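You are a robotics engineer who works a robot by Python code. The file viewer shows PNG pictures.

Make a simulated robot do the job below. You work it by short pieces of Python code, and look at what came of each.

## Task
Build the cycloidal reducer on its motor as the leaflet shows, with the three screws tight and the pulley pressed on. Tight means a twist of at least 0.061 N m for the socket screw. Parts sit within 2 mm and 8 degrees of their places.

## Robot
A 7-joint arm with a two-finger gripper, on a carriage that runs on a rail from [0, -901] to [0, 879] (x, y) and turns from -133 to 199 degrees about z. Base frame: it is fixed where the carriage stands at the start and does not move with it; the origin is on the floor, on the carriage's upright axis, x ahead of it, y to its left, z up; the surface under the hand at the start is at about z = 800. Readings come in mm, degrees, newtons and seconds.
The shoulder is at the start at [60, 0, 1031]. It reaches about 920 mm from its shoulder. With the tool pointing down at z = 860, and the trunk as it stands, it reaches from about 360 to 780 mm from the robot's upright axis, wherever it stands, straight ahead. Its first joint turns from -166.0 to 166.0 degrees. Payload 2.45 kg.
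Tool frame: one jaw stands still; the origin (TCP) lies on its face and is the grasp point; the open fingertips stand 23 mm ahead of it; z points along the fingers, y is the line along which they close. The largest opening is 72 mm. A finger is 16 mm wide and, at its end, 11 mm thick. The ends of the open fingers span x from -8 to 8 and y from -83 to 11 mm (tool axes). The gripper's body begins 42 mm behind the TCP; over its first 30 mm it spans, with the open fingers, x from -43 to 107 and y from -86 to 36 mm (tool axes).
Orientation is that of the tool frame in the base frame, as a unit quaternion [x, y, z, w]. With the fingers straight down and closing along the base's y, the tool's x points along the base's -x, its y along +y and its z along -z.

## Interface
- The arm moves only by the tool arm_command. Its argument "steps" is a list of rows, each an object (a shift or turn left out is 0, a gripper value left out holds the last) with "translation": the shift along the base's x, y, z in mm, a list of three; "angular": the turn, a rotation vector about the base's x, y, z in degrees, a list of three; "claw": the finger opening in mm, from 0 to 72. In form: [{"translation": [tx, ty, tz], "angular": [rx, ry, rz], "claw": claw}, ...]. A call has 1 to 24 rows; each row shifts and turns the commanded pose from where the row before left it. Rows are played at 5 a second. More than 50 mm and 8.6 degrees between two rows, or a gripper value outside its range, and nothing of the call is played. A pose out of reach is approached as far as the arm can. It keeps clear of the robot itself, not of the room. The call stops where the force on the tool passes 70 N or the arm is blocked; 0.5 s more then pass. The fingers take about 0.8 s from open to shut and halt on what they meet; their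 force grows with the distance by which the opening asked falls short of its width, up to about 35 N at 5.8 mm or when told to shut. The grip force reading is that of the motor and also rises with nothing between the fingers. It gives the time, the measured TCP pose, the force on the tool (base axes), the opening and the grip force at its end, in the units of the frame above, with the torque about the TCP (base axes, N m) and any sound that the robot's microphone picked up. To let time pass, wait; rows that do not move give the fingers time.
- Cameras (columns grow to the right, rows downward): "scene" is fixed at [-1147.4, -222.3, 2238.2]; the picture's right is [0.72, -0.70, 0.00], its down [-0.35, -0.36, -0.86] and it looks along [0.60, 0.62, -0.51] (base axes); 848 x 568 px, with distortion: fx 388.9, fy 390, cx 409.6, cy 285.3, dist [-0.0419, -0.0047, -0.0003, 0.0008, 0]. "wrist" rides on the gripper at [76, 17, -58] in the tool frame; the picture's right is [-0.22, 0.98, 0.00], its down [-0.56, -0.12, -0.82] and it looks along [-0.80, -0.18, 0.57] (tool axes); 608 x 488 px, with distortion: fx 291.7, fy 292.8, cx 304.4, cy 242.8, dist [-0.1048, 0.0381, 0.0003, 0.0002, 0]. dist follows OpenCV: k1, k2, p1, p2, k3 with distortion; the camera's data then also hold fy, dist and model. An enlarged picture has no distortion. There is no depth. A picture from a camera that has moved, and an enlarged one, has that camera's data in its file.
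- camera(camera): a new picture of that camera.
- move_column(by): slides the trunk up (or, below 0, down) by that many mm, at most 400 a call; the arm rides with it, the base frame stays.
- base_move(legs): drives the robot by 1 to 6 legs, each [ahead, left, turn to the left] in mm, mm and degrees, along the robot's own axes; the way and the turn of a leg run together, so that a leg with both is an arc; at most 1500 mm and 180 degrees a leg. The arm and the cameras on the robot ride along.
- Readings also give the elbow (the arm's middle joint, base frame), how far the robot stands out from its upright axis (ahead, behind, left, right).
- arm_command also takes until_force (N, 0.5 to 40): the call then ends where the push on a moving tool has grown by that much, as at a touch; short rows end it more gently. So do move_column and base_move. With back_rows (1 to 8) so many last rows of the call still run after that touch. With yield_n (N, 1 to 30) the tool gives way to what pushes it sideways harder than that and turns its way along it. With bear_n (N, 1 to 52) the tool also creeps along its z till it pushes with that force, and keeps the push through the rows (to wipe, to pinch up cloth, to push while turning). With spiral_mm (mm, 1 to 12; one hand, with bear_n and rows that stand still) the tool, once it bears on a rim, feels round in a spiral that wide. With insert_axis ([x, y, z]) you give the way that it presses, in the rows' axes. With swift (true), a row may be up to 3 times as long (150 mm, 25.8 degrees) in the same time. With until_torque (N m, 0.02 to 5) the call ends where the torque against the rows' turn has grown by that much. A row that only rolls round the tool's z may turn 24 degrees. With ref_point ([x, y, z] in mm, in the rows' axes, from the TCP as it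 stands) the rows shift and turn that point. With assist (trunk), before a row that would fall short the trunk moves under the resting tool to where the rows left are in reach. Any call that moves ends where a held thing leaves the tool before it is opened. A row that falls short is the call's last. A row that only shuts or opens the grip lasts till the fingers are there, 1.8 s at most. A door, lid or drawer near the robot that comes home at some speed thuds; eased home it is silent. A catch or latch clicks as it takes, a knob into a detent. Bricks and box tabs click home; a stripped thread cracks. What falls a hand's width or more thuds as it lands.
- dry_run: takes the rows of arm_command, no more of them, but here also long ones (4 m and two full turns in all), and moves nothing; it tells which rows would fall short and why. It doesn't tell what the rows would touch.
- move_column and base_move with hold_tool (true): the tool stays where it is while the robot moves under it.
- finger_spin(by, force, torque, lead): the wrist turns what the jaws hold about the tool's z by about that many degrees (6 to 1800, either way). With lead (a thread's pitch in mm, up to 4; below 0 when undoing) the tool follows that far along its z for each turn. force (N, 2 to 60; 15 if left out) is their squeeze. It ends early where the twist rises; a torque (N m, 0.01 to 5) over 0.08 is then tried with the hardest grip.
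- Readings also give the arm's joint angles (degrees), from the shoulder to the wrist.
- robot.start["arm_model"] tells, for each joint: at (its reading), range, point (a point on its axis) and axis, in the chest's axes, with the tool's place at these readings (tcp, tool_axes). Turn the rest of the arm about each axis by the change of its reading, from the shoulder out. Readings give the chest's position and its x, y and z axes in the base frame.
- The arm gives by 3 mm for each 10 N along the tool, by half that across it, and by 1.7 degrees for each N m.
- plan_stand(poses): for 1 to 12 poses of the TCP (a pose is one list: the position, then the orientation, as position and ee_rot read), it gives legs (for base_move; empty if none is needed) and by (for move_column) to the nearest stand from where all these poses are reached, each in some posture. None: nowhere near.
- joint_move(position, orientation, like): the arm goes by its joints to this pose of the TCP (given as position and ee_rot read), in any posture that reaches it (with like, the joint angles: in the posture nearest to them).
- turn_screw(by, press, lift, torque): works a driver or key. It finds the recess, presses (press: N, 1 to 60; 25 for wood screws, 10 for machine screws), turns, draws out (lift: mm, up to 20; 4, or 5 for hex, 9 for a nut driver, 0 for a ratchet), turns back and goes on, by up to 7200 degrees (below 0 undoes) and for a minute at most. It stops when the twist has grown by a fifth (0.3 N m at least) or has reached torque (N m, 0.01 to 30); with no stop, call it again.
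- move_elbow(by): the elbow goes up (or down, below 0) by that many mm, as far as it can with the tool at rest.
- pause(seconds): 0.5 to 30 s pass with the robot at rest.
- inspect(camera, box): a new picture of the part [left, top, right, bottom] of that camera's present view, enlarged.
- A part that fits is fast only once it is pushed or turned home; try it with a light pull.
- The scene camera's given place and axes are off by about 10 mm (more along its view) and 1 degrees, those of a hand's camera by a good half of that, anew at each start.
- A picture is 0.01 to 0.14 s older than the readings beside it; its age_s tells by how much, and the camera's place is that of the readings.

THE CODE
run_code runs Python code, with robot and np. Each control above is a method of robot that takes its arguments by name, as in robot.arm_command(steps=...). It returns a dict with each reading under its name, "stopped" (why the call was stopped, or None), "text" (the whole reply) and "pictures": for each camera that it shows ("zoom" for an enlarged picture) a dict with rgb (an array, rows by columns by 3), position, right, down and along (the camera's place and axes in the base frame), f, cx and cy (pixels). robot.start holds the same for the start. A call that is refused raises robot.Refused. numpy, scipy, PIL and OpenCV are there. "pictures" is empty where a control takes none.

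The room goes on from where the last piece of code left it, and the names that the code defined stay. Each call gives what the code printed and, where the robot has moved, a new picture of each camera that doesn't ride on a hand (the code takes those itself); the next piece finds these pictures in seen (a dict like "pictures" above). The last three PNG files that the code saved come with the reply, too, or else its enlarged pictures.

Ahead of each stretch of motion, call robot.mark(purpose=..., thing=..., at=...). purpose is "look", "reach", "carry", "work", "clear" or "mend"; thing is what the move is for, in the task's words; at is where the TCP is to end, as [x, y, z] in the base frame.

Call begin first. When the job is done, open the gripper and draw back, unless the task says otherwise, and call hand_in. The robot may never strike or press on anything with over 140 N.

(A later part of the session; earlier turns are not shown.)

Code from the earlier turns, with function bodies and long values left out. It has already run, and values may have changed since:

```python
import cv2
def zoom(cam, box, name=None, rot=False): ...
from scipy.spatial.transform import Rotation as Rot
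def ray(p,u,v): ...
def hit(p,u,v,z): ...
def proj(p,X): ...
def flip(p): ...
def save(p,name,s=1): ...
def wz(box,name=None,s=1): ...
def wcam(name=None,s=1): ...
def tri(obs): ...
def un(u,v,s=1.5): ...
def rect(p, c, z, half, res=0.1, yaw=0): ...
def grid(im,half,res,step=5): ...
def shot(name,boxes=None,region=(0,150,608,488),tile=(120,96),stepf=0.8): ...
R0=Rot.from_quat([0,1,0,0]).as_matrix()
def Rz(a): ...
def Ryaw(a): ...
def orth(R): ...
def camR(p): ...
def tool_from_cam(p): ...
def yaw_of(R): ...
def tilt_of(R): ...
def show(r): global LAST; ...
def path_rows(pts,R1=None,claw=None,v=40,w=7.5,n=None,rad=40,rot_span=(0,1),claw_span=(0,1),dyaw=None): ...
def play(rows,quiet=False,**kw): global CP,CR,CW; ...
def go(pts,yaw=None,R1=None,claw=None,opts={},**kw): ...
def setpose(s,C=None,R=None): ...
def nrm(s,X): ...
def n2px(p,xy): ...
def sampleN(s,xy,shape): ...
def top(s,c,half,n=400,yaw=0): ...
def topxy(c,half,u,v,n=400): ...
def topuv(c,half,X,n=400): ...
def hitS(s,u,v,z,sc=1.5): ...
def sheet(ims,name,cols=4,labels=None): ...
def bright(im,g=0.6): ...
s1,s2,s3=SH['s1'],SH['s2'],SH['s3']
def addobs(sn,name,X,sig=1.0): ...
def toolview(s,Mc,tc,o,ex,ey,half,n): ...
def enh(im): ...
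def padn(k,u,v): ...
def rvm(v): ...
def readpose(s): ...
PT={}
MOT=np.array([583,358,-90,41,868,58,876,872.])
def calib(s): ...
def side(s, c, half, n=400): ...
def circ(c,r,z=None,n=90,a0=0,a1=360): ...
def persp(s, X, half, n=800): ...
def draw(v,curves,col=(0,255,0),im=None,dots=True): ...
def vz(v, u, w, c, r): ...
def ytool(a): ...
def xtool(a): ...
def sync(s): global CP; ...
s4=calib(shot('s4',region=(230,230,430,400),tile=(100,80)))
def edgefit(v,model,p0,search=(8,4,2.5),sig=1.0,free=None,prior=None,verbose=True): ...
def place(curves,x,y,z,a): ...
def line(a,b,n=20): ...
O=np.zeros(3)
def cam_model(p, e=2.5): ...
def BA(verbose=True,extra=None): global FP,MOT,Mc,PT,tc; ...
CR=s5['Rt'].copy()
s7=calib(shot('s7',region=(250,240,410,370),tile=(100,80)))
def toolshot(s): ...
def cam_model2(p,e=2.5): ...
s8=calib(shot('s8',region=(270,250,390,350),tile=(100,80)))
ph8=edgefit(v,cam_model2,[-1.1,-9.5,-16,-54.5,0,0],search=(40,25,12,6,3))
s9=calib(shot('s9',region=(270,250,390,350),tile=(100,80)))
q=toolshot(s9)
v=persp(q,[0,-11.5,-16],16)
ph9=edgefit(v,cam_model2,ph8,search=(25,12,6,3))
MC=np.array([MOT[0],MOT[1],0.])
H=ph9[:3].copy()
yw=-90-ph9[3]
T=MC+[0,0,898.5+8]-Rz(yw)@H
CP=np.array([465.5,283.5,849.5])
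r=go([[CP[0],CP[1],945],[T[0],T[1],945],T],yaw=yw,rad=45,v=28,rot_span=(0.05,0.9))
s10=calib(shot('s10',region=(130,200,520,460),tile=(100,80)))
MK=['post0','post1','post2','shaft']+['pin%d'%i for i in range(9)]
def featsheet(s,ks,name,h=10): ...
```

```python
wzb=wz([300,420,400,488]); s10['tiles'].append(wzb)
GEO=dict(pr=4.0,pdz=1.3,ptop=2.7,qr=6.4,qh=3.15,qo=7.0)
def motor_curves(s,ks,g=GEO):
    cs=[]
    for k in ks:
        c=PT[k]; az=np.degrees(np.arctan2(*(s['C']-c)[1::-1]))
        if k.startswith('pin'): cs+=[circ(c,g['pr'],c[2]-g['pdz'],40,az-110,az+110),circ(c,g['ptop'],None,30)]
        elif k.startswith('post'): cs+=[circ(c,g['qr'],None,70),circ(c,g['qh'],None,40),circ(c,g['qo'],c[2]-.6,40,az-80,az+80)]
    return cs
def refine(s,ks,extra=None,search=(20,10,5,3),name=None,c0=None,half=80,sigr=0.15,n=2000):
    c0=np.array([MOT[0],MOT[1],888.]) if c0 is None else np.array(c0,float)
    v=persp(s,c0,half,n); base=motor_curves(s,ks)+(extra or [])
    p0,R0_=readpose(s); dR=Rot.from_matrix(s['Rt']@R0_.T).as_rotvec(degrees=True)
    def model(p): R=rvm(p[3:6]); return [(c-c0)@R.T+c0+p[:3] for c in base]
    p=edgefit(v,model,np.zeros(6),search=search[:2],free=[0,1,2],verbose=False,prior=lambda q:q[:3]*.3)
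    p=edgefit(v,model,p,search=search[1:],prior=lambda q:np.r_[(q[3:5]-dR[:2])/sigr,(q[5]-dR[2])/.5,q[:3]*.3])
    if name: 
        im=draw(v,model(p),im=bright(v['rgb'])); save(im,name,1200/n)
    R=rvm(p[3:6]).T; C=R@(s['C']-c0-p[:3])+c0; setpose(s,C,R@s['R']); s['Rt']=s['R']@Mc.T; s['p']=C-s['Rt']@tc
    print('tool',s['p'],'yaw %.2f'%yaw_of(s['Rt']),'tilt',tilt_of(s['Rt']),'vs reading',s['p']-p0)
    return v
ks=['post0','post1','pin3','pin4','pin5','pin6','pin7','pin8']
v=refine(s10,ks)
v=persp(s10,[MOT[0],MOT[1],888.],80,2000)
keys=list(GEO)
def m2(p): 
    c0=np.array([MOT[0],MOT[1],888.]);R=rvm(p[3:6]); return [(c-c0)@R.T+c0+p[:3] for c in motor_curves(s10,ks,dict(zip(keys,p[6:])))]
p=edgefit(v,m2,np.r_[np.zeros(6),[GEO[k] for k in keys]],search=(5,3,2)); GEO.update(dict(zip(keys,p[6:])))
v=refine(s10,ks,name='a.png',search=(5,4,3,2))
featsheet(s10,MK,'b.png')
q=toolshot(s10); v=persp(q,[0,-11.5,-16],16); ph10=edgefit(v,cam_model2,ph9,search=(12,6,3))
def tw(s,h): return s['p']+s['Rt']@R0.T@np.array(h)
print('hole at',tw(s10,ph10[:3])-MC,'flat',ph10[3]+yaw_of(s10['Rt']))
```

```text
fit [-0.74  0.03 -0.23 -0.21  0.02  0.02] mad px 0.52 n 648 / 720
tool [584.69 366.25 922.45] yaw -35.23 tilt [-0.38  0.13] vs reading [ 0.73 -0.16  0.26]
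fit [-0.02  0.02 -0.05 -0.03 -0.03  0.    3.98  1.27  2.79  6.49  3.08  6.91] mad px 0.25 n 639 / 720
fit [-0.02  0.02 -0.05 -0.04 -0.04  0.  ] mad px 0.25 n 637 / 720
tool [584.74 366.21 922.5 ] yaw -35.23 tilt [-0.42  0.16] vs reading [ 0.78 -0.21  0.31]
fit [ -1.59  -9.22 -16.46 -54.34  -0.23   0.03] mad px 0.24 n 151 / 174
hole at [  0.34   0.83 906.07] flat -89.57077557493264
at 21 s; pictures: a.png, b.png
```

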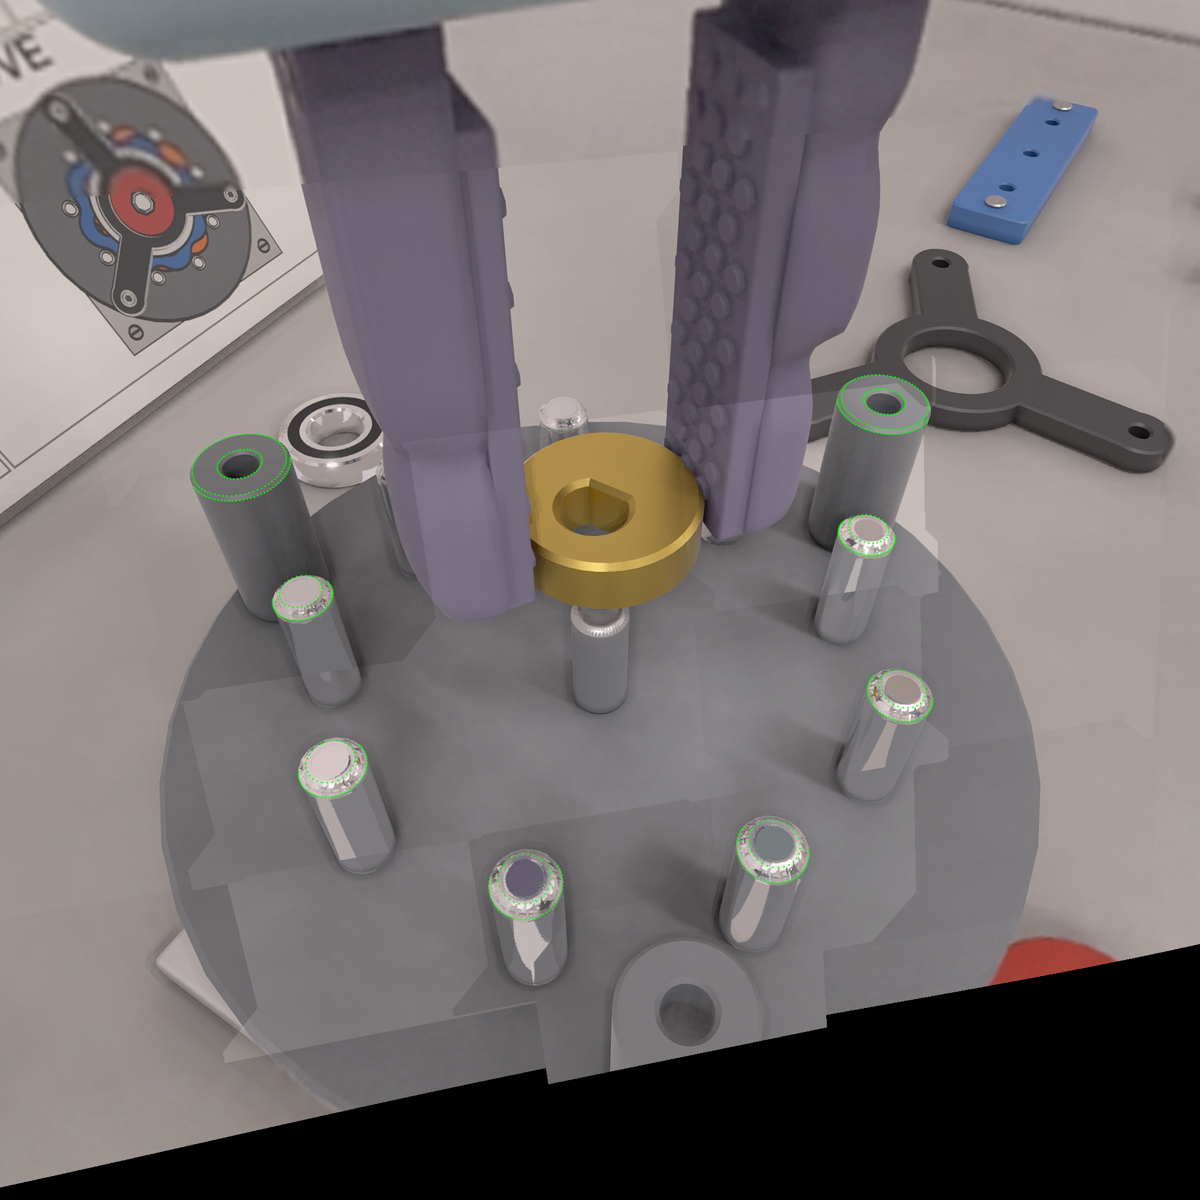

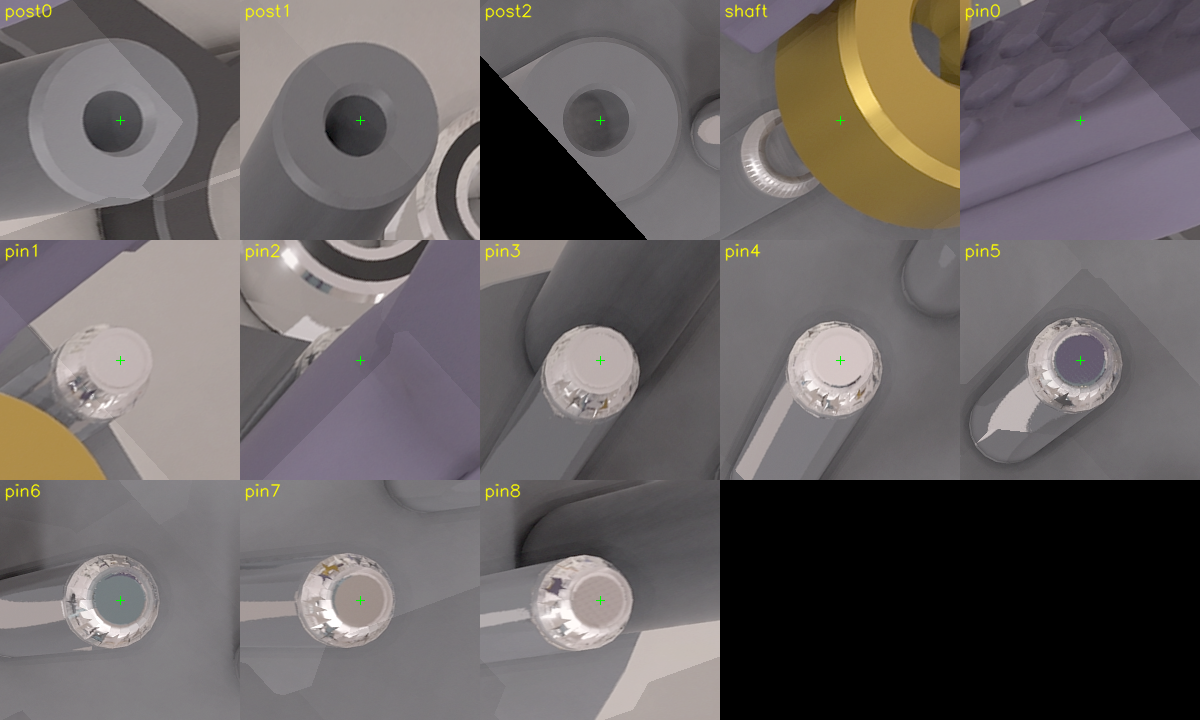

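```python
def syncR(s):
    global CP,CR
    CP=s['p'].copy(); CR=s['Rt'].copy()
MREG=(190,235,470,450)
syncR(s10); H=ph10[:3].copy(); yw=-90-ph10[3]
T=MC+[0,0,887.3+8]-Rz(yw)@H
r=go([[T[0],T[1],CP[2]-4],T],yaw=yw,v=5,rad=2,rot_span=(0,.4),opts=dict(until_force=5))
s11=calib(shot('s11',region=MREG,tile=(110,88))); v=refine(s11,['post0','post1','pin3','pin4','pin5','pin6','pin7','pin8'],name='a.png')
q=toolshot(s11); v=persp(q,[0,-11.5,-16],16); ph11=edgefit(v,cam_model2,ph10,search=(12,6,3))
print('hole at',tw(s11,ph11[:3])-MC,'flat',ph11[3]+yaw_of(s11['Rt']))
```

```text
t 22.5 pos [584.9, 366.3, 909.3] yaw -35.75 tilt [0.4  0.11] F [-0.2, 0.2, 0.3] T [-0.03, -0.05, -0.03] w 22.5 gf 34.9 | cmd [584.33 365.38 911.76] -35.66
  > joints allow a turn about the tool's z of: [270.0, -230.0]
fit [-0.45  0.41 -0.03 -0.08 -0.   -0.03] mad px 0.26 n 654 / 720
tool [584.35 365.67 911.07] yaw -35.71 tilt [0.37 0.16] vs reading [ 0.45 -0.43  0.04]
fit [ -1.64  -9.18 -16.38 -54.29  -0.19   0.03] mad px 0.25 n 146 / 174
hole at [  0.1    0.41 894.63] flat -89.99810466447333
at 23 s; pictures: scene, a.png
```

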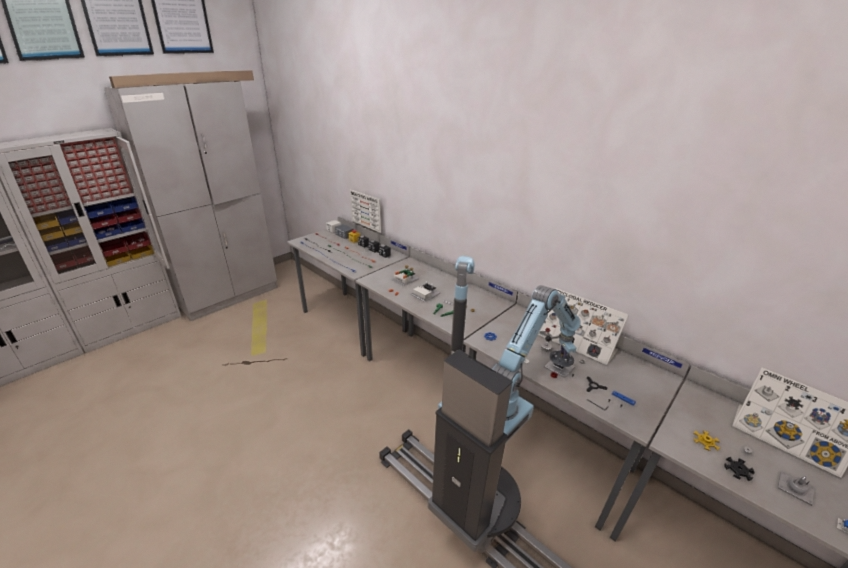

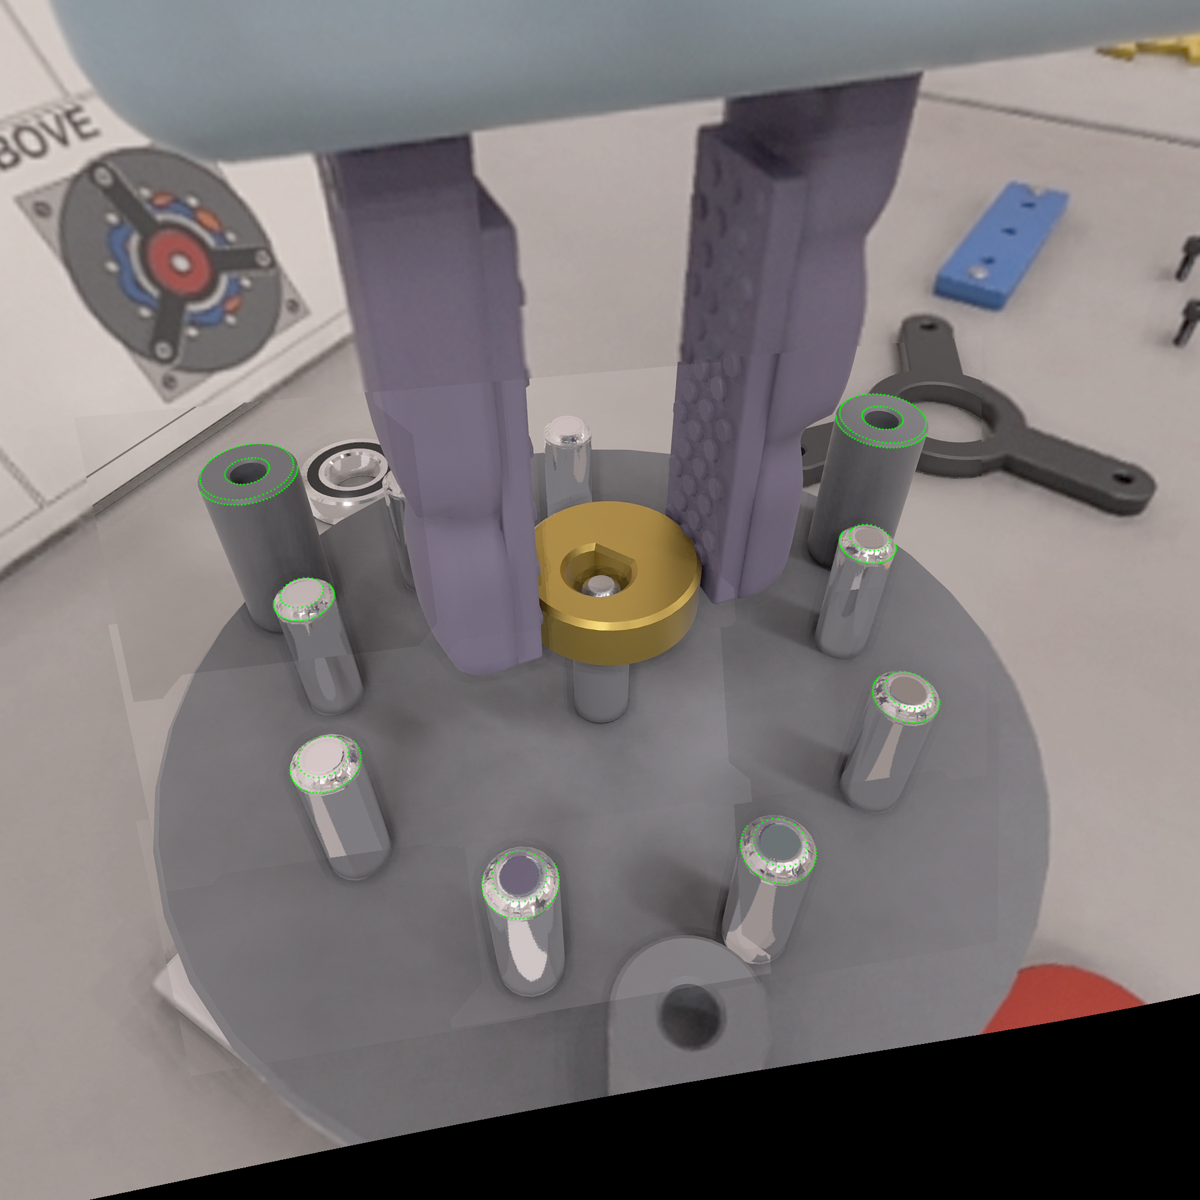

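```python
syncR(s11)
rows=[{'translation':[-0.1,-0.35,-0.8],'angular':[0,0.15,0]}]+[{'translation':[0,0,-1.2]}]*2+[{'translation':[0,0,-3]}]*5+[{'translation':[0,0,-0.8]}]*6
r=play(rows,until_force=6)
s12=calib(shot('s12',region=MREG,tile=(110,88))); v=refine(s12,['post0','post1','pin3','pin4','pin5','pin6','pin7','pin8'],name='a.png')
q=toolshot(s12); v=persp(q,[0,-11.5,-16],16); ph12=edgefit(v,cam_model2,ph11,search=(12,6,3))
print('hole at',tw(s12,ph12[:3])-MC,'flat',ph12[3]+yaw_of(s12['Rt']))
```

```text
t 25.5 pos [583.9, 365.2, 891.3] yaw -35.75 tilt [ 0.15 -0.29] F [-0.1, -0.7, 4.4] T [0.02, 0.07, -0.01] w 22.5 gf 34.5 | cmd [584.25 365.32 888.07] -35.71
  > joints allow a turn about the tool's z of: [270.0, -230.0]
fit [ 0.02 -0.15  0.43 -0.09  0.12 -0.11] mad px 0.55 n 616 / 720
tool [584.09 365.15 891.09] yaw -35.72 tilt [ 0.19 -0.2 ] vs reading [-0.04  0.16 -0.4 ]
fit [ -1.63  -9.18 -16.33 -54.27   0.03  -0.1 ] mad px 0.27 n 114 / 174
hole at [ -0.21  -0.22 874.76] flat -89.99302219836943
at 26 s; pictures: scene, a.png
```

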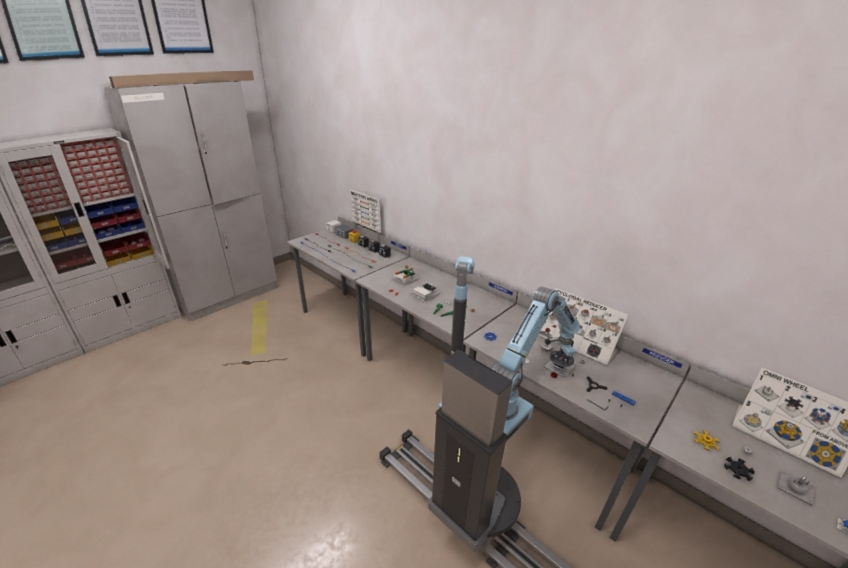

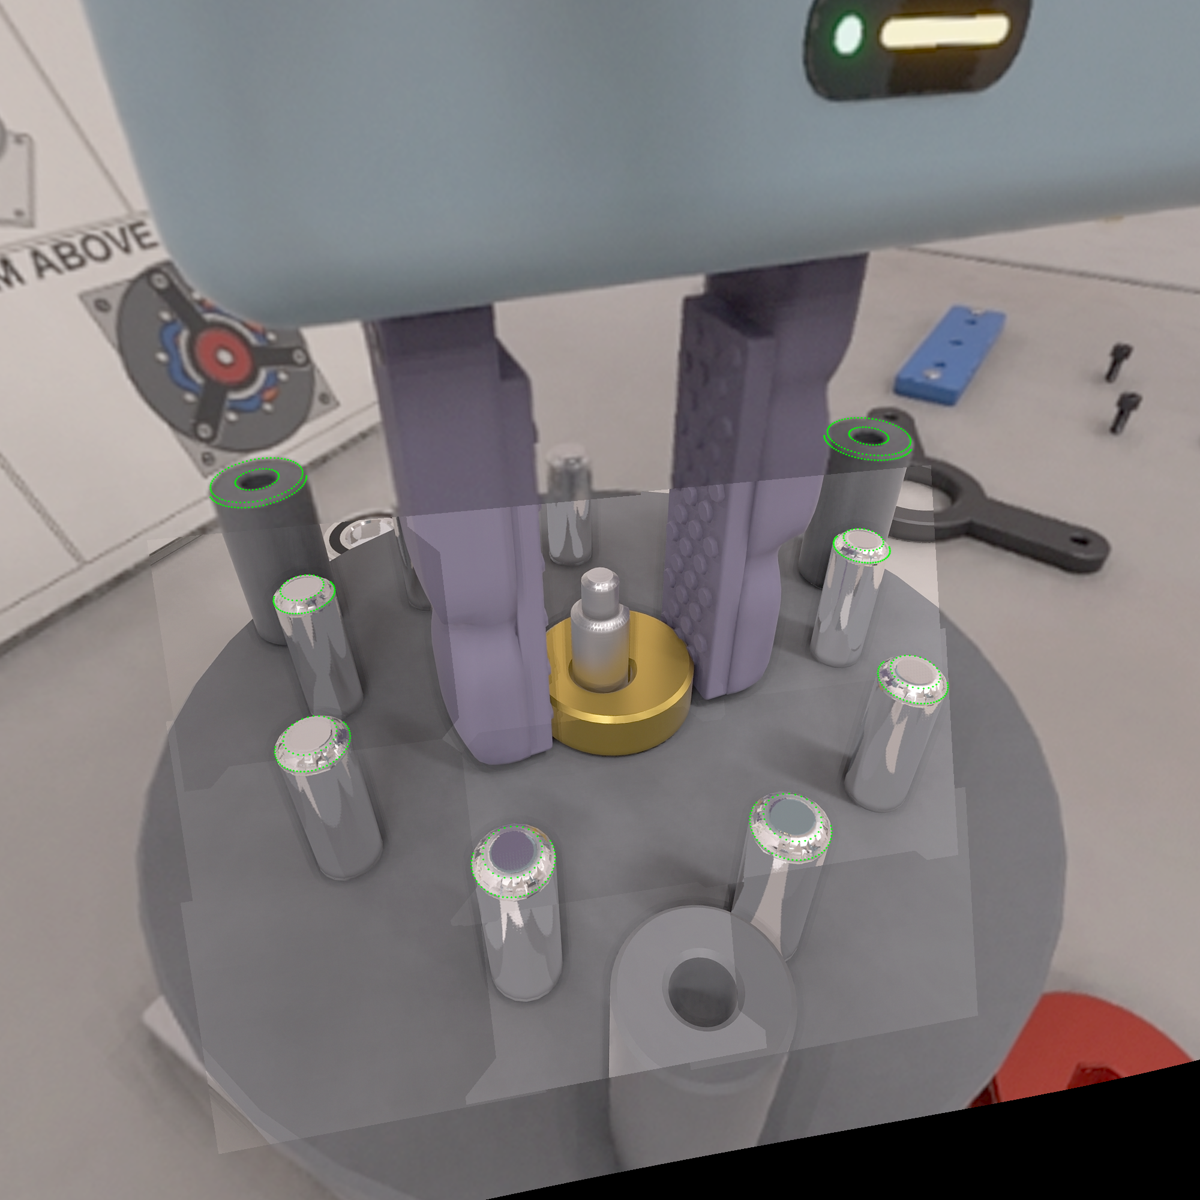

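```python
q=toolshot(s4); v=persp(q,[0,-11.5,-18],16); ph4=edgefit(v,cam_model2,[-2.8,-9.5,-18.1,-39,0,0],search=(25,12,6,3))
def cyc(off=0.0,n=720,R=40,e=2.5,rp=4,N=9):
    t=np.linspace(0,2*np.pi,n); x=R*np.cos(t)-e*np.cos(N*t); y=R*np.sin(t)-e*np.sin(N*t)
    dx=-R*np.sin(t)+e*N*np.sin(N*t); dy=R*np.cos(t)-e*N*np.cos(N*t); L=np.hypot(dx,dy)
    return np.stack([x-(rp+off)*dy/L,y+(rp+off)*dx/L,0*t],1)   # valley on +x
for off in (0,.2,.4):
    c=cyc(off,7200); print(off,[round(2*c[(abs(c[:,1])<=h)][:,0].max(),2) for h in (0.1,6,7,7.5,8)])
o0=hitS(s2,60,461,808.6); print(o0)
save(grid(bright(top(s2,o0,48,800)),48,.12,5),'a.png')
o3=hitS(s3,193,267,808.6); print(o3, hitS(s3,168,221,808.6))
save(grid(bright(top(s3,o3,48,800)),48,.12,5),'b.png')
```

```text
fit [ -2.18  -9.82 -18.81 -39.13  -0.09   0.13] mad px 0.24 n 153 / 174
0 [np.float64(67.0), np.float64(71.41), np.float64(72.07), np.float64(72.34), np.float64(72.55)]
0.2 [np.float64(66.6), np.float64(70.97), np.float64(71.67), np.float64(71.92), np.float64(72.14)]
0.4 [np.float64(66.2), np.float64(70.54), np.float64(71.25), np.float64(71.52), np.float64(71.74)]
[493.27 605.54 808.6 ]
[497.56 609.4  808.6 ] [533.18 785.15 808.6 ]
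at 26 s; pictures: a.png, b.png
```

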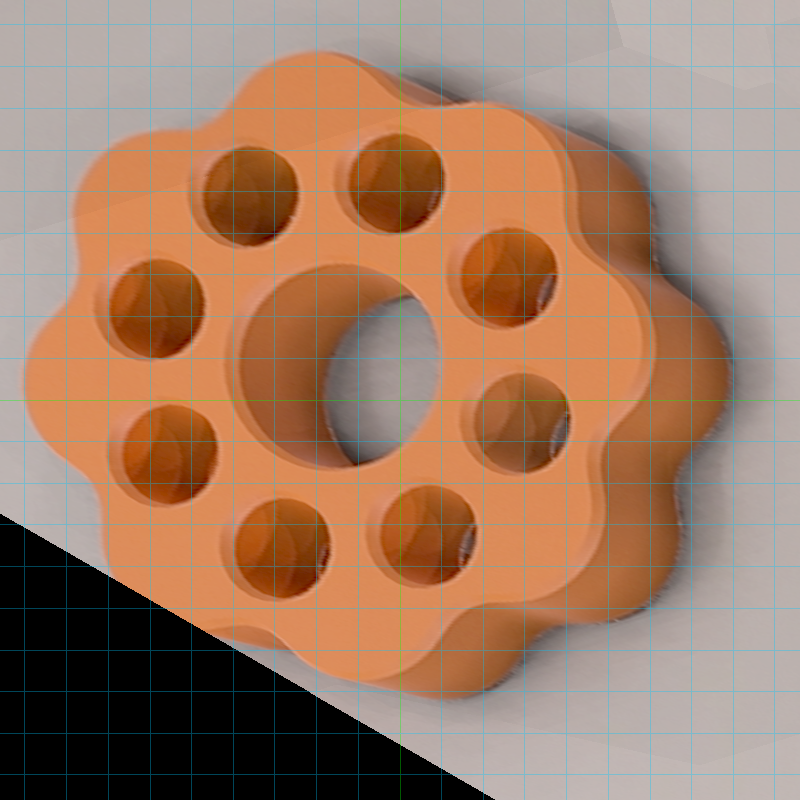

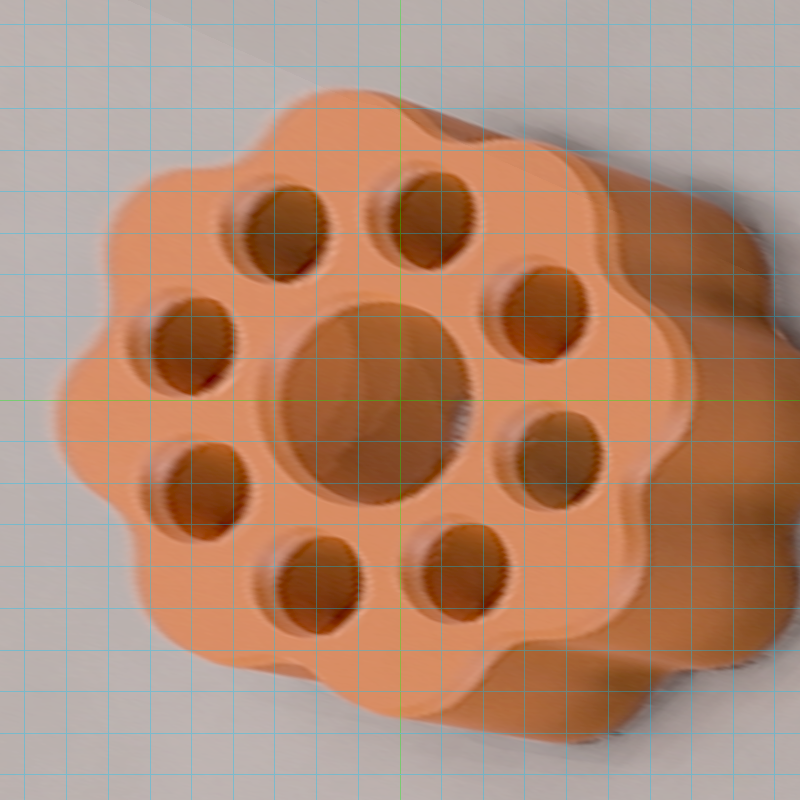

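```python
PINS=np.array([[40*np.cos(np.radians(40*i)),40*np.sin(np.radians(40*i)),4] for i in range(9)]+[[55*np.cos(np.radians(a)),55*np.sin(np.radians(a)),7] for a in (-20,100,220)])
def gripeval(th,a,cen,rot,off=0.3,thick=14):
    c=(cyc(off,3600)@Rz(rot-th).T)[:,:2]; m=(c[:,0]>=a)&(c[:,0]<=a+16); cc=c[m]
    ip,im_=cc[:,1].argmax(),cc[:,1].argmin(); wp,wm=cc[ip,1],cc[im_,1]
    def slope(pt):
        i=np.argmin(np.linalg.norm(c-pt,axis=1)); d=c[(i+3)%3599]-c[i-3]; return np.degrees(np.arctan(d[1]/d[0]))
    P=(np.c_[PINS[:,:2]-cen,0*PINS[:,2]]@Rz(-th).T)[:,:2]
    def clr(y0,y1):
        dx=np.maximum(0,np.maximum(a-P[:,0],P[:,0]-a-16)); dy=np.maximum(0,np.maximum(y0-P[:,1],P[:,1]-y1)); d=np.hypot(dx,dy)-PINS[:,2]; return np.sort(d)[:2]
    return dict(w=wp-wm,wp=wp,wm=wm,up=cc[ip,0],um=cc[im_,0],sp=slope(cc[ip]),sm=slope(cc[im_]),cp=clr(wp-.5,wp+thick),cm=clr(wm-thick,wm+.5))
for nm,cen,rot in (('orange',np.array([2.5,0]),0),('blue',np.array([-2.5,0]),22.5)):
    out=[]
    for th in np.arange(0,360,1.25):
        for a in np.arange(8,22,.5):
            g=gripeval(th,a,cen,rot)
            if g['w']<68 and abs(g['sp'])<12 and abs(g['sm'])<12 and abs(g['up']-g['um'])<7: out.append((min(g['cp'][0],g['cm'][0]),th,a,g))
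    out.sort(key=lambda x:-x[0]); print(nm)
    for o in out[:14]: print('%.2f'%o[0],o[1],o[2],{k:np.round(v,1).tolist() for k,v in o[3].items()})
```

```text
orange
-0.01 195.0 18.5 {'w': 60.5, 'wp': 32.5, 'wm': -28.0, 'up': 18.6, 'um': 18.5, 'sp': -11.8, 'sm': 11.9, 'cp': [0.3, 8.6], 'cm': [-0.0, 1.7]}
-0.39 196.25 18.0 {'w': 60.7, 'wp': 32.3, 'wm': -28.4, 'up': 18.1, 'um': 18.0, 'sp': -6.7, 'sm': 10.0, 'cp': [0.8, 7.2], 'cm': [-0.4, 2.1]}
-0.52 196.25 18.5 {'w': 60.5, 'wp': 32.2, 'wm': -28.3, 'up': 18.5, 'um': 18.5, 'sp': -9.1, 'sm': 6.4, 'cp': [0.7, 7.7], 'cm': [-0.5, 2.6]}
-0.56 196.25 19.0 {'w': 60.4, 'wp': 32.1, 'wm': -28.3, 'up': 19.1, 'um': 19.0, 'sp': -12.0, 'sm': 3.5, 'cp': [0.6, 8.2], 'cm': [-0.6, 3.1]}
-0.57 197.5 17.0 {'w': 60.8, 'wp': 32.0, 'wm': -28.8, 'up': 17.2, 'um': 17.1, 'sp': 0.1, 'sm': 11.3, 'cp': [1.2, 5.4], 'cm': [-0.6, 2.0]}
-0.77 197.5 17.5 {'w': 60.7, 'wp': 32.0, 'wm': -28.8, 'up': 17.6, 'um': 17.5, 'sp': -1.7, 'sm': 7.6, 'cp': [1.2, 5.9], 'cm': [-0.8, 2.5]}
-0.88 197.5 18.0 {'w': 60.7, 'wp': 31.9, 'wm': -28.7, 'up': 18.0, 'um': 18.0, 'sp': -4.3, 'sm': 4.3, 'cp': [1.2, 6.4], 'cm': [-0.9, 3.0]}
-0.91 197.5 18.5 {'w': 60.6, 'wp': 31.9, 'wm': -28.7, 'up': 18.6, 'um': 18.5, 'sp': -6.9, 'sm': 1.8, 'cp': [1.1, 6.9], 'cm': [-0.9, 3.5]}
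-0.91 197.5 19.0 {'w': 60.5, 'wp': 31.8, 'wm': -28.7, 'up': 19.0, 'um': 20.0, 'sp': -9.3, 'sm': 0.0, 'cp': [1.1, 7.4], 'cm': [-0.9, 4.0]}
-0.95 198.75 16.5 {'w': 60.8, 'wp': 31.6, 'wm': -29.2, 'up': 17.7, 'um': 16.5, 'sp': -0.0, 'sm': 9.4, 'cp': [1.5, 4.0], 'cm': [-0.9, 2.3]}
-1.05 200.0 15.5 {'w': 60.8, 'wp': 31.2, 'wm': -29.6, 'up': 18.1, 'um': 15.5, 'sp': -0.1, 'sm': 10.9, 'cp': [2.0, 2.2], 'cm': [-1.1, 2.2]}
-1.15 198.75 17.0 {'w': 60.7, 'wp': 31.6, 'wm': -29.1, 'up': 17.7, 'um': 17.0, 'sp': -0.0, 'sm': 5.3, 'cp': [1.5, 4.5], 'cm': [-1.2, 2.8]}
-1.22 198.75 17.5 {'w': 60.7, 'wp': 31.6, 'wm': -29.1, 'up': 17.7, 'um': 19.9, 'sp': -0.0, 'sm': -0.0, 'cp': [1.5, 5.0], 'cm': [-1.2, 3.3]}
-1.22 198.75 18.0 {'w': 60.7, 'wp': 31.6, 'wm': -29.1, 'up': 18.0, 'um': 19.9, 'sp': -1.8, 'sm': -0.0, 'cp': [1.5, 5.5], 'cm': [-1.2, 3.8]}
blue
0.95 0.0 14.5 {'w': 60.8, 'wp': 30.4, 'wm': -30.4, 'up': 18.9, 'um': 18.9, 'sp': 0.1, 'sm': -0.1, 'cp': [0.9, 1.1], 'cm': [0.9, 1.1]}
0.70 0.0 15.0 {'w': 60.8, 'wp': 30.4, 'wm': -30.4, 'up': 18.9, 'um': 18.9, 'sp': 0.1, 'sm': -0.1, 'cp': [0.7, 1.6], 'cm': [0.7, 1.6]}
0.55 0.0 14.0 {'w': 60.8, 'wp': 30.4, 'wm': -30.4, 'up': 18.9, 'um': 18.9, 'sp': 0.1, 'sm': -0.1, 'cp': [0.6, 1.2], 'cm': [0.6, 1.2]}
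0.49 0.0 15.5 {'w': 60.8, 'wp': 30.4, 'wm': -30.4, 'up': 18.9, 'um': 18.9, 'sp': 0.1, 'sm': -0.1, 'cp': [0.5, 2.1], 'cm': [0.5, 2.1]}
0.34 0.0 16.0 {'w': 60.8, 'wp': 30.4, 'wm': -30.4, 'up': 18.9, 'um': 18.9, 'sp': 0.1, 'sm': -0.1, 'cp': [0.3, 2.6], 'cm': [0.3, 2.6]}
0.23 0.0 16.5 {'w': 60.8, 'wp': 30.4, 'wm': -30.4, 'up': 18.9, 'um': 18.9, 'sp': 0.1, 'sm': -0.1, 'cp': [0.2, 3.1], 'cm': [0.2, 3.1]}
0.19 0.0 17.0 {'w': 60.8, 'wp': 30.4, 'wm': -30.4, 'up': 18.9, 'um': 18.9, 'sp': 0.1, 'sm': -0.1, 'cp': [0.2, 3.6], 'cm': [0.2, 3.6]}
0.18 0.0 17.5 {'w': 60.8, 'wp': 30.4, 'wm': -30.4, 'up': 18.9, 'um': 18.9, 'sp': 0.1, 'sm': -0.1, 'cp': [0.2, 4.1], 'cm': [0.2, 4.1]}
0.18 0.0 18.0 {'w': 60.8, 'wp': 30.4, 'wm': -30.4, 'up': 18.9, 'um': 18.9, 'sp': 0.1, 'sm': -0.1, 'cp': [0.2, 4.6], 'cm': [0.2, 4.6]}
0.18 0.0 18.5 {'w': 60.8, 'wp': 30.4, 'wm': -30.4, 'up': 18.9, 'um': 18.9, 'sp': 0.1, 'sm': -0.1, 'cp': [0.2, 5.1], 'cm': [0.2, 5.1]}
0.18 0.0 19.0 {'w': 60.8, 'wp': 30.4, 'wm': -30.4, 'up': 19.1, 'um': 19.0, 'sp': -0.7, 'sm': 0.7, 'cp': [0.2, 5.6], 'cm': [0.2, 5.6]}
0.18 358.75 15.0 {'w': 60.8, 'wp': 30.8, 'wm': -30.0, 'up': 18.5, 'um': 19.3, 'sp': 0.1, 'sm': 0.0, 'cp': [0.2, 2.4], 'cm': [0.7, 1.2]}
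0.18 1.25 15.0 {'w': 60.8, 'wp': 30.0, 'wm': -30.8, 'up': 19.3, 'um': 18.5, 'sp': -0.0, 'sm': -0.1, 'cp': [0.7, 1.2], 'cm': [0.2, 2.4]}
0.17 0.0 19.5 {'w': 60.8, 'wp': 30.4, 'wm': -30.4, 'up': 19.6, 'um': 19.5, 'sp': -3.1, 'sm': 3.0, 'cp': [0.2, 6.1], 'cm': [0.2, 6.1]}
at 26 s; pictures: none, as the robot has not moved
```

```python
ZP=866.8
CP=s12['p']+[0,0,-2.6]; CR=Ryaw(-35.7)
robot.mark(purpose='clear',thing='gold cam',at=[584,366,935])
yt=ytool(-35.7)
r=play([{'translation':[0,0,2.2]},{'claw':28},{'translation':(yt*1.5+[0,0,1]).tolist()}]+[{'translation':[0,0,z]} for z in (6,12,18)])
OD=np.array([497.4,613.3,808.6]); yw=-39.8
T=OD+22*xtool(yw)+32.5*ytool(yw); T[2]=808.6+23+14
robot.mark(purpose='reach',thing='orange disc',at=[T[0],T[1],827.6])
r=go([[CP[0],CP[1],950],[T[0],T[1],935],T],yaw=yw,claw=70,v=42,rad=60,claw_span=(0.25,1))
s13=calib(shot('s13',region=(230,190,560,400),tile=(110,88))); save(s13['full'],'a.png',1.5)
save(grid(bright(top(s13,OD,48,800)),48,.12,5),'b.png')
```

```text
t 27.4 pos [584.4, 366.4, 928.3] yaw -35.75 tilt [ 0.15 -0.29] F [0.3, 0.4, -0.1] T [0.0, -0.02, 0.03] w 28.6 gf 0.1 | cmd [584.96 366.37 927.69] -35.70
  > joints allow a turn about the tool's z of: [270.0, -220.0]
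t 30.2 pos [503.6, 653.3, 845.9] yaw -39.88 tilt [ 0.47 -0.05] F [-0.7, 0.1, 0.3] T [0.0, -0.01, -0.01] w 69.9 gf 0.0 | cmd [501.3  652.35 845.6 ] -39.80
  > joints allow a turn about the tool's z of: [230.0, -270.0]
at 30 s; pictures: scene, a.png, b.png
```

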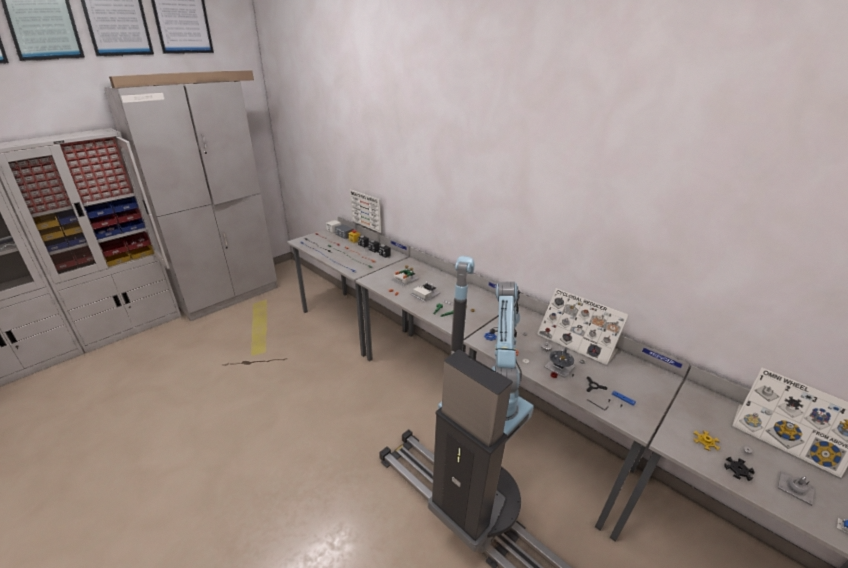

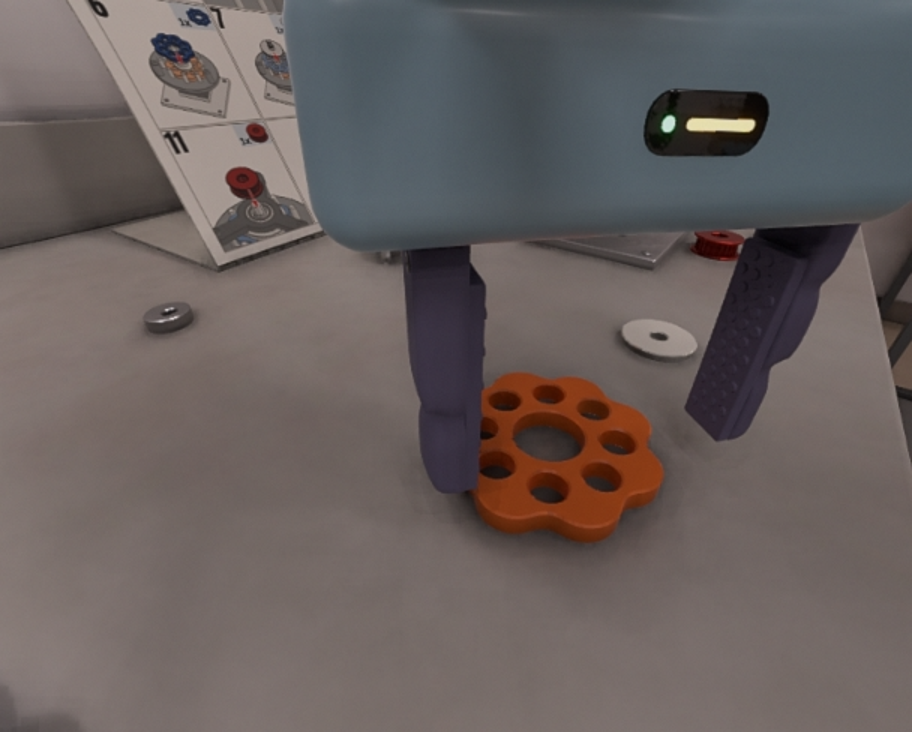

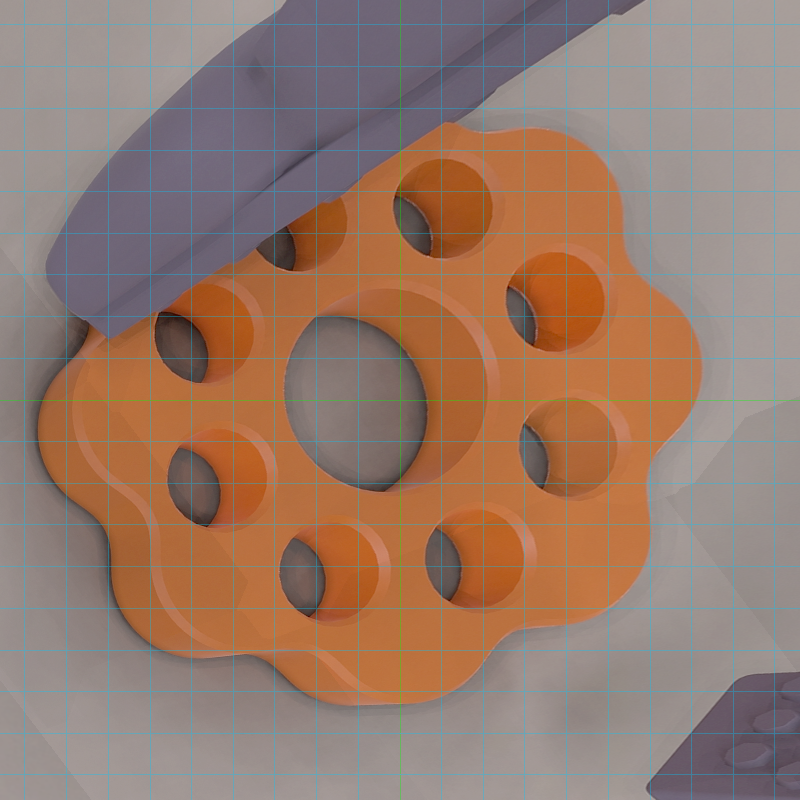

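```python
def disc_model(p,hole_phase=0):
    # origin: centre of top face; +x: a valley
    x,y,z,a,tx,ty,off,Rh,rh,rc=p[:10]; dz=-0.7
    cs=[cyc(off,360)+[0,0,dz],circ([0,0,dz],rc,n=90)]+[circ([Rh*np.cos(np.radians(45*k+hole_phase)),Rh*np.sin(np.radians(45*k+hole_phase)),dz],rh,n=40) for k in range(8)]
    R=rvm([tx,ty,0])@Rz(a); return [c@R.T+np.array([x,y,z]) for c in cs]
v=persp(s13,OD,50,1200)
p=edgefit(v,disc_model,[498.5,614.4,808.6,-17.5,0,0,.3,23,5.95,12.15],free=[0,1,3],search=(15,8,4))
p=edgefit(v,disc_model,p,free=[0,1,3,4,5,6,7,8,9],search=(4,3,2)); pD=p.copy()
save(draw(v,disc_model(p),im=bright(v['rgb'])),'a.png')
print('in tool',s13['Rt'].T@(p[:3]-s13['p']),p[3]-yaw_of(s13['Rt']),s13['p'],tilt_of(s13['Rt']))
```

```text
fit [498.9  614.2  808.6  -17.37   0.     0.     0.3   23.     5.95  12.15] mad px 0.98 n 658 / 770
fit [498.86 614.23 808.6  -17.36  -0.15  -0.02   0.51  22.99   5.99  12.29] mad px 0.26 n 653 / 770
in tool [-21.85 -32.49  37.66] 22.60759283568284 [502.76 653.23 846.22] [ 0.35 -0.09]
at 30 s; pictures: a.png
```

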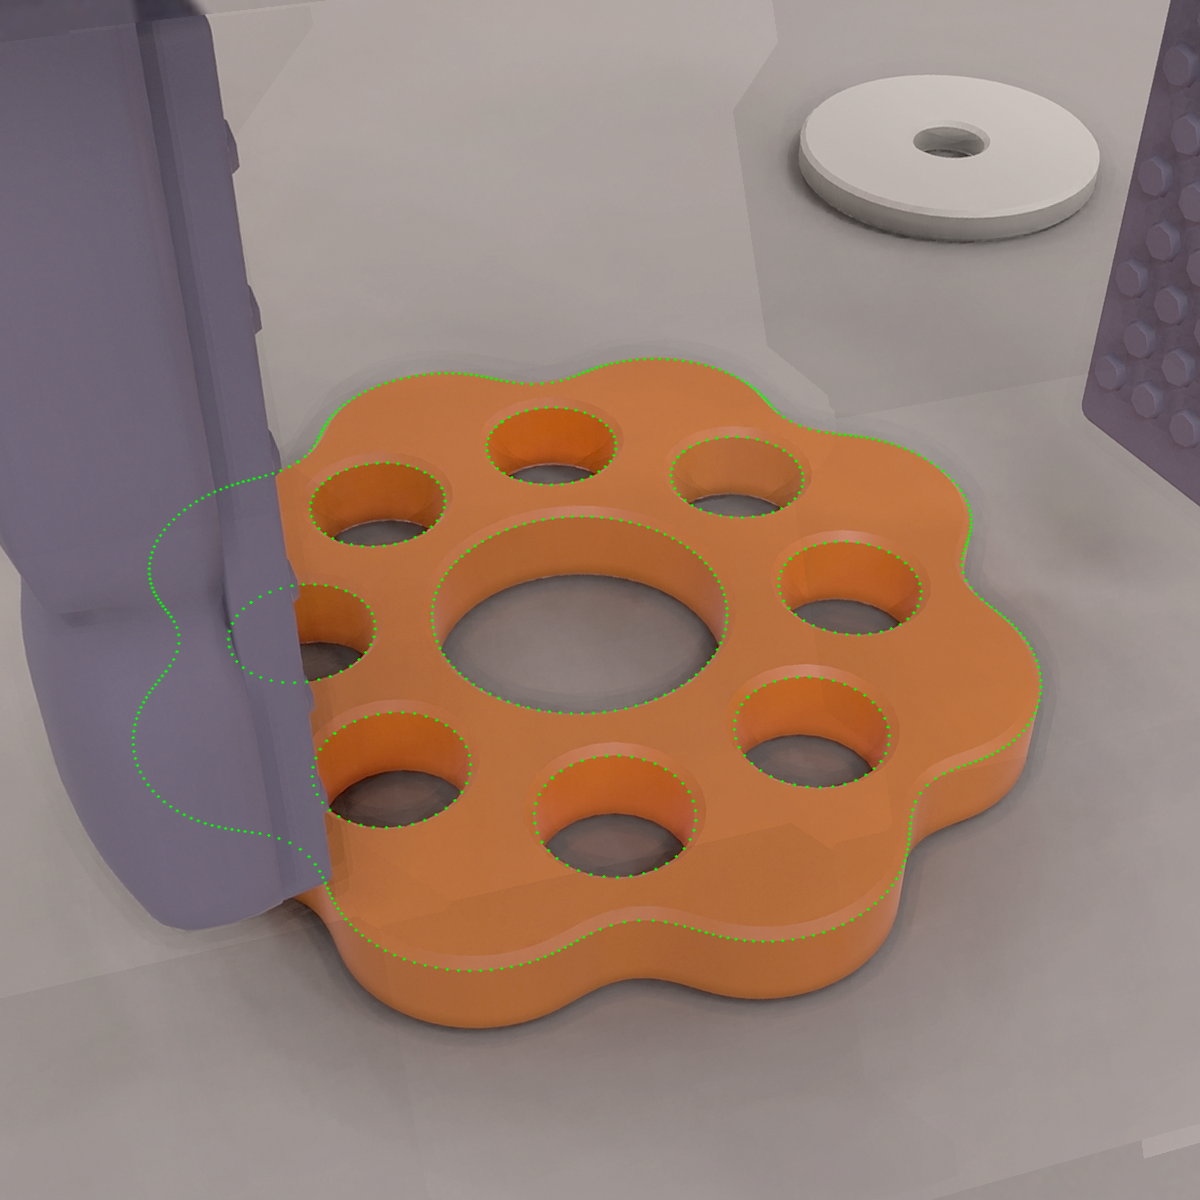

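```python
sync(s13)
T=CP+ytool(-39.8)*(-1.0)+[0,0,-18.8]
r=go([T],v=8)
s14=calib(shot('s14',region=(270,200,500,370),tile=(110,88)))
q=toolshot(s14); v=persp(q,[22,-31.5,-18.8],50,1200)
ph=edgefit(v,disc_model,[21.85,-31.5,-18.8,22.6,0,0,.5,23,6,12.3],free=[0,1,2,3],search=(25,15,8,4))
ph=edgefit(v,disc_model,ph,free=[0,1,2,3,4,5],search=(3,2))
bot=lambda th:[cyc(.5,360)@Rz(ph[3]).T+ph[:3]+[0,0,-th+.7]]
save(draw(v,bot(8),col=(0,255,255),im=draw(v,disc_model(ph),im=bright(v['rgb']))),'a.png')
```

```text
t 31.3 pos [500.5, 652.3, 828.0] yaw -39.88 tilt [ 0.47 -0.05] F [0.6, 0.2, -0.3] T [-0.02, -0.03, -0.03] w 69.9 gf 0.0 | cmd [502.12 652.46 827.42] -39.80
  > joints allow a turn about the tool's z of: [230.0, -280.0]
fit [ 22.13 -30.86 -19.32  22.71   0.     0.     0.5   23.     6.    12.3 ] mad px 0.73 n 635 / 770
fit [ 22.12 -30.84 -19.35  22.58  -0.29   0.19   0.5   23.     6.    12.3 ] mad px 0.43 n 622 / 770
at 31 s; pictures: scene, a.png
```

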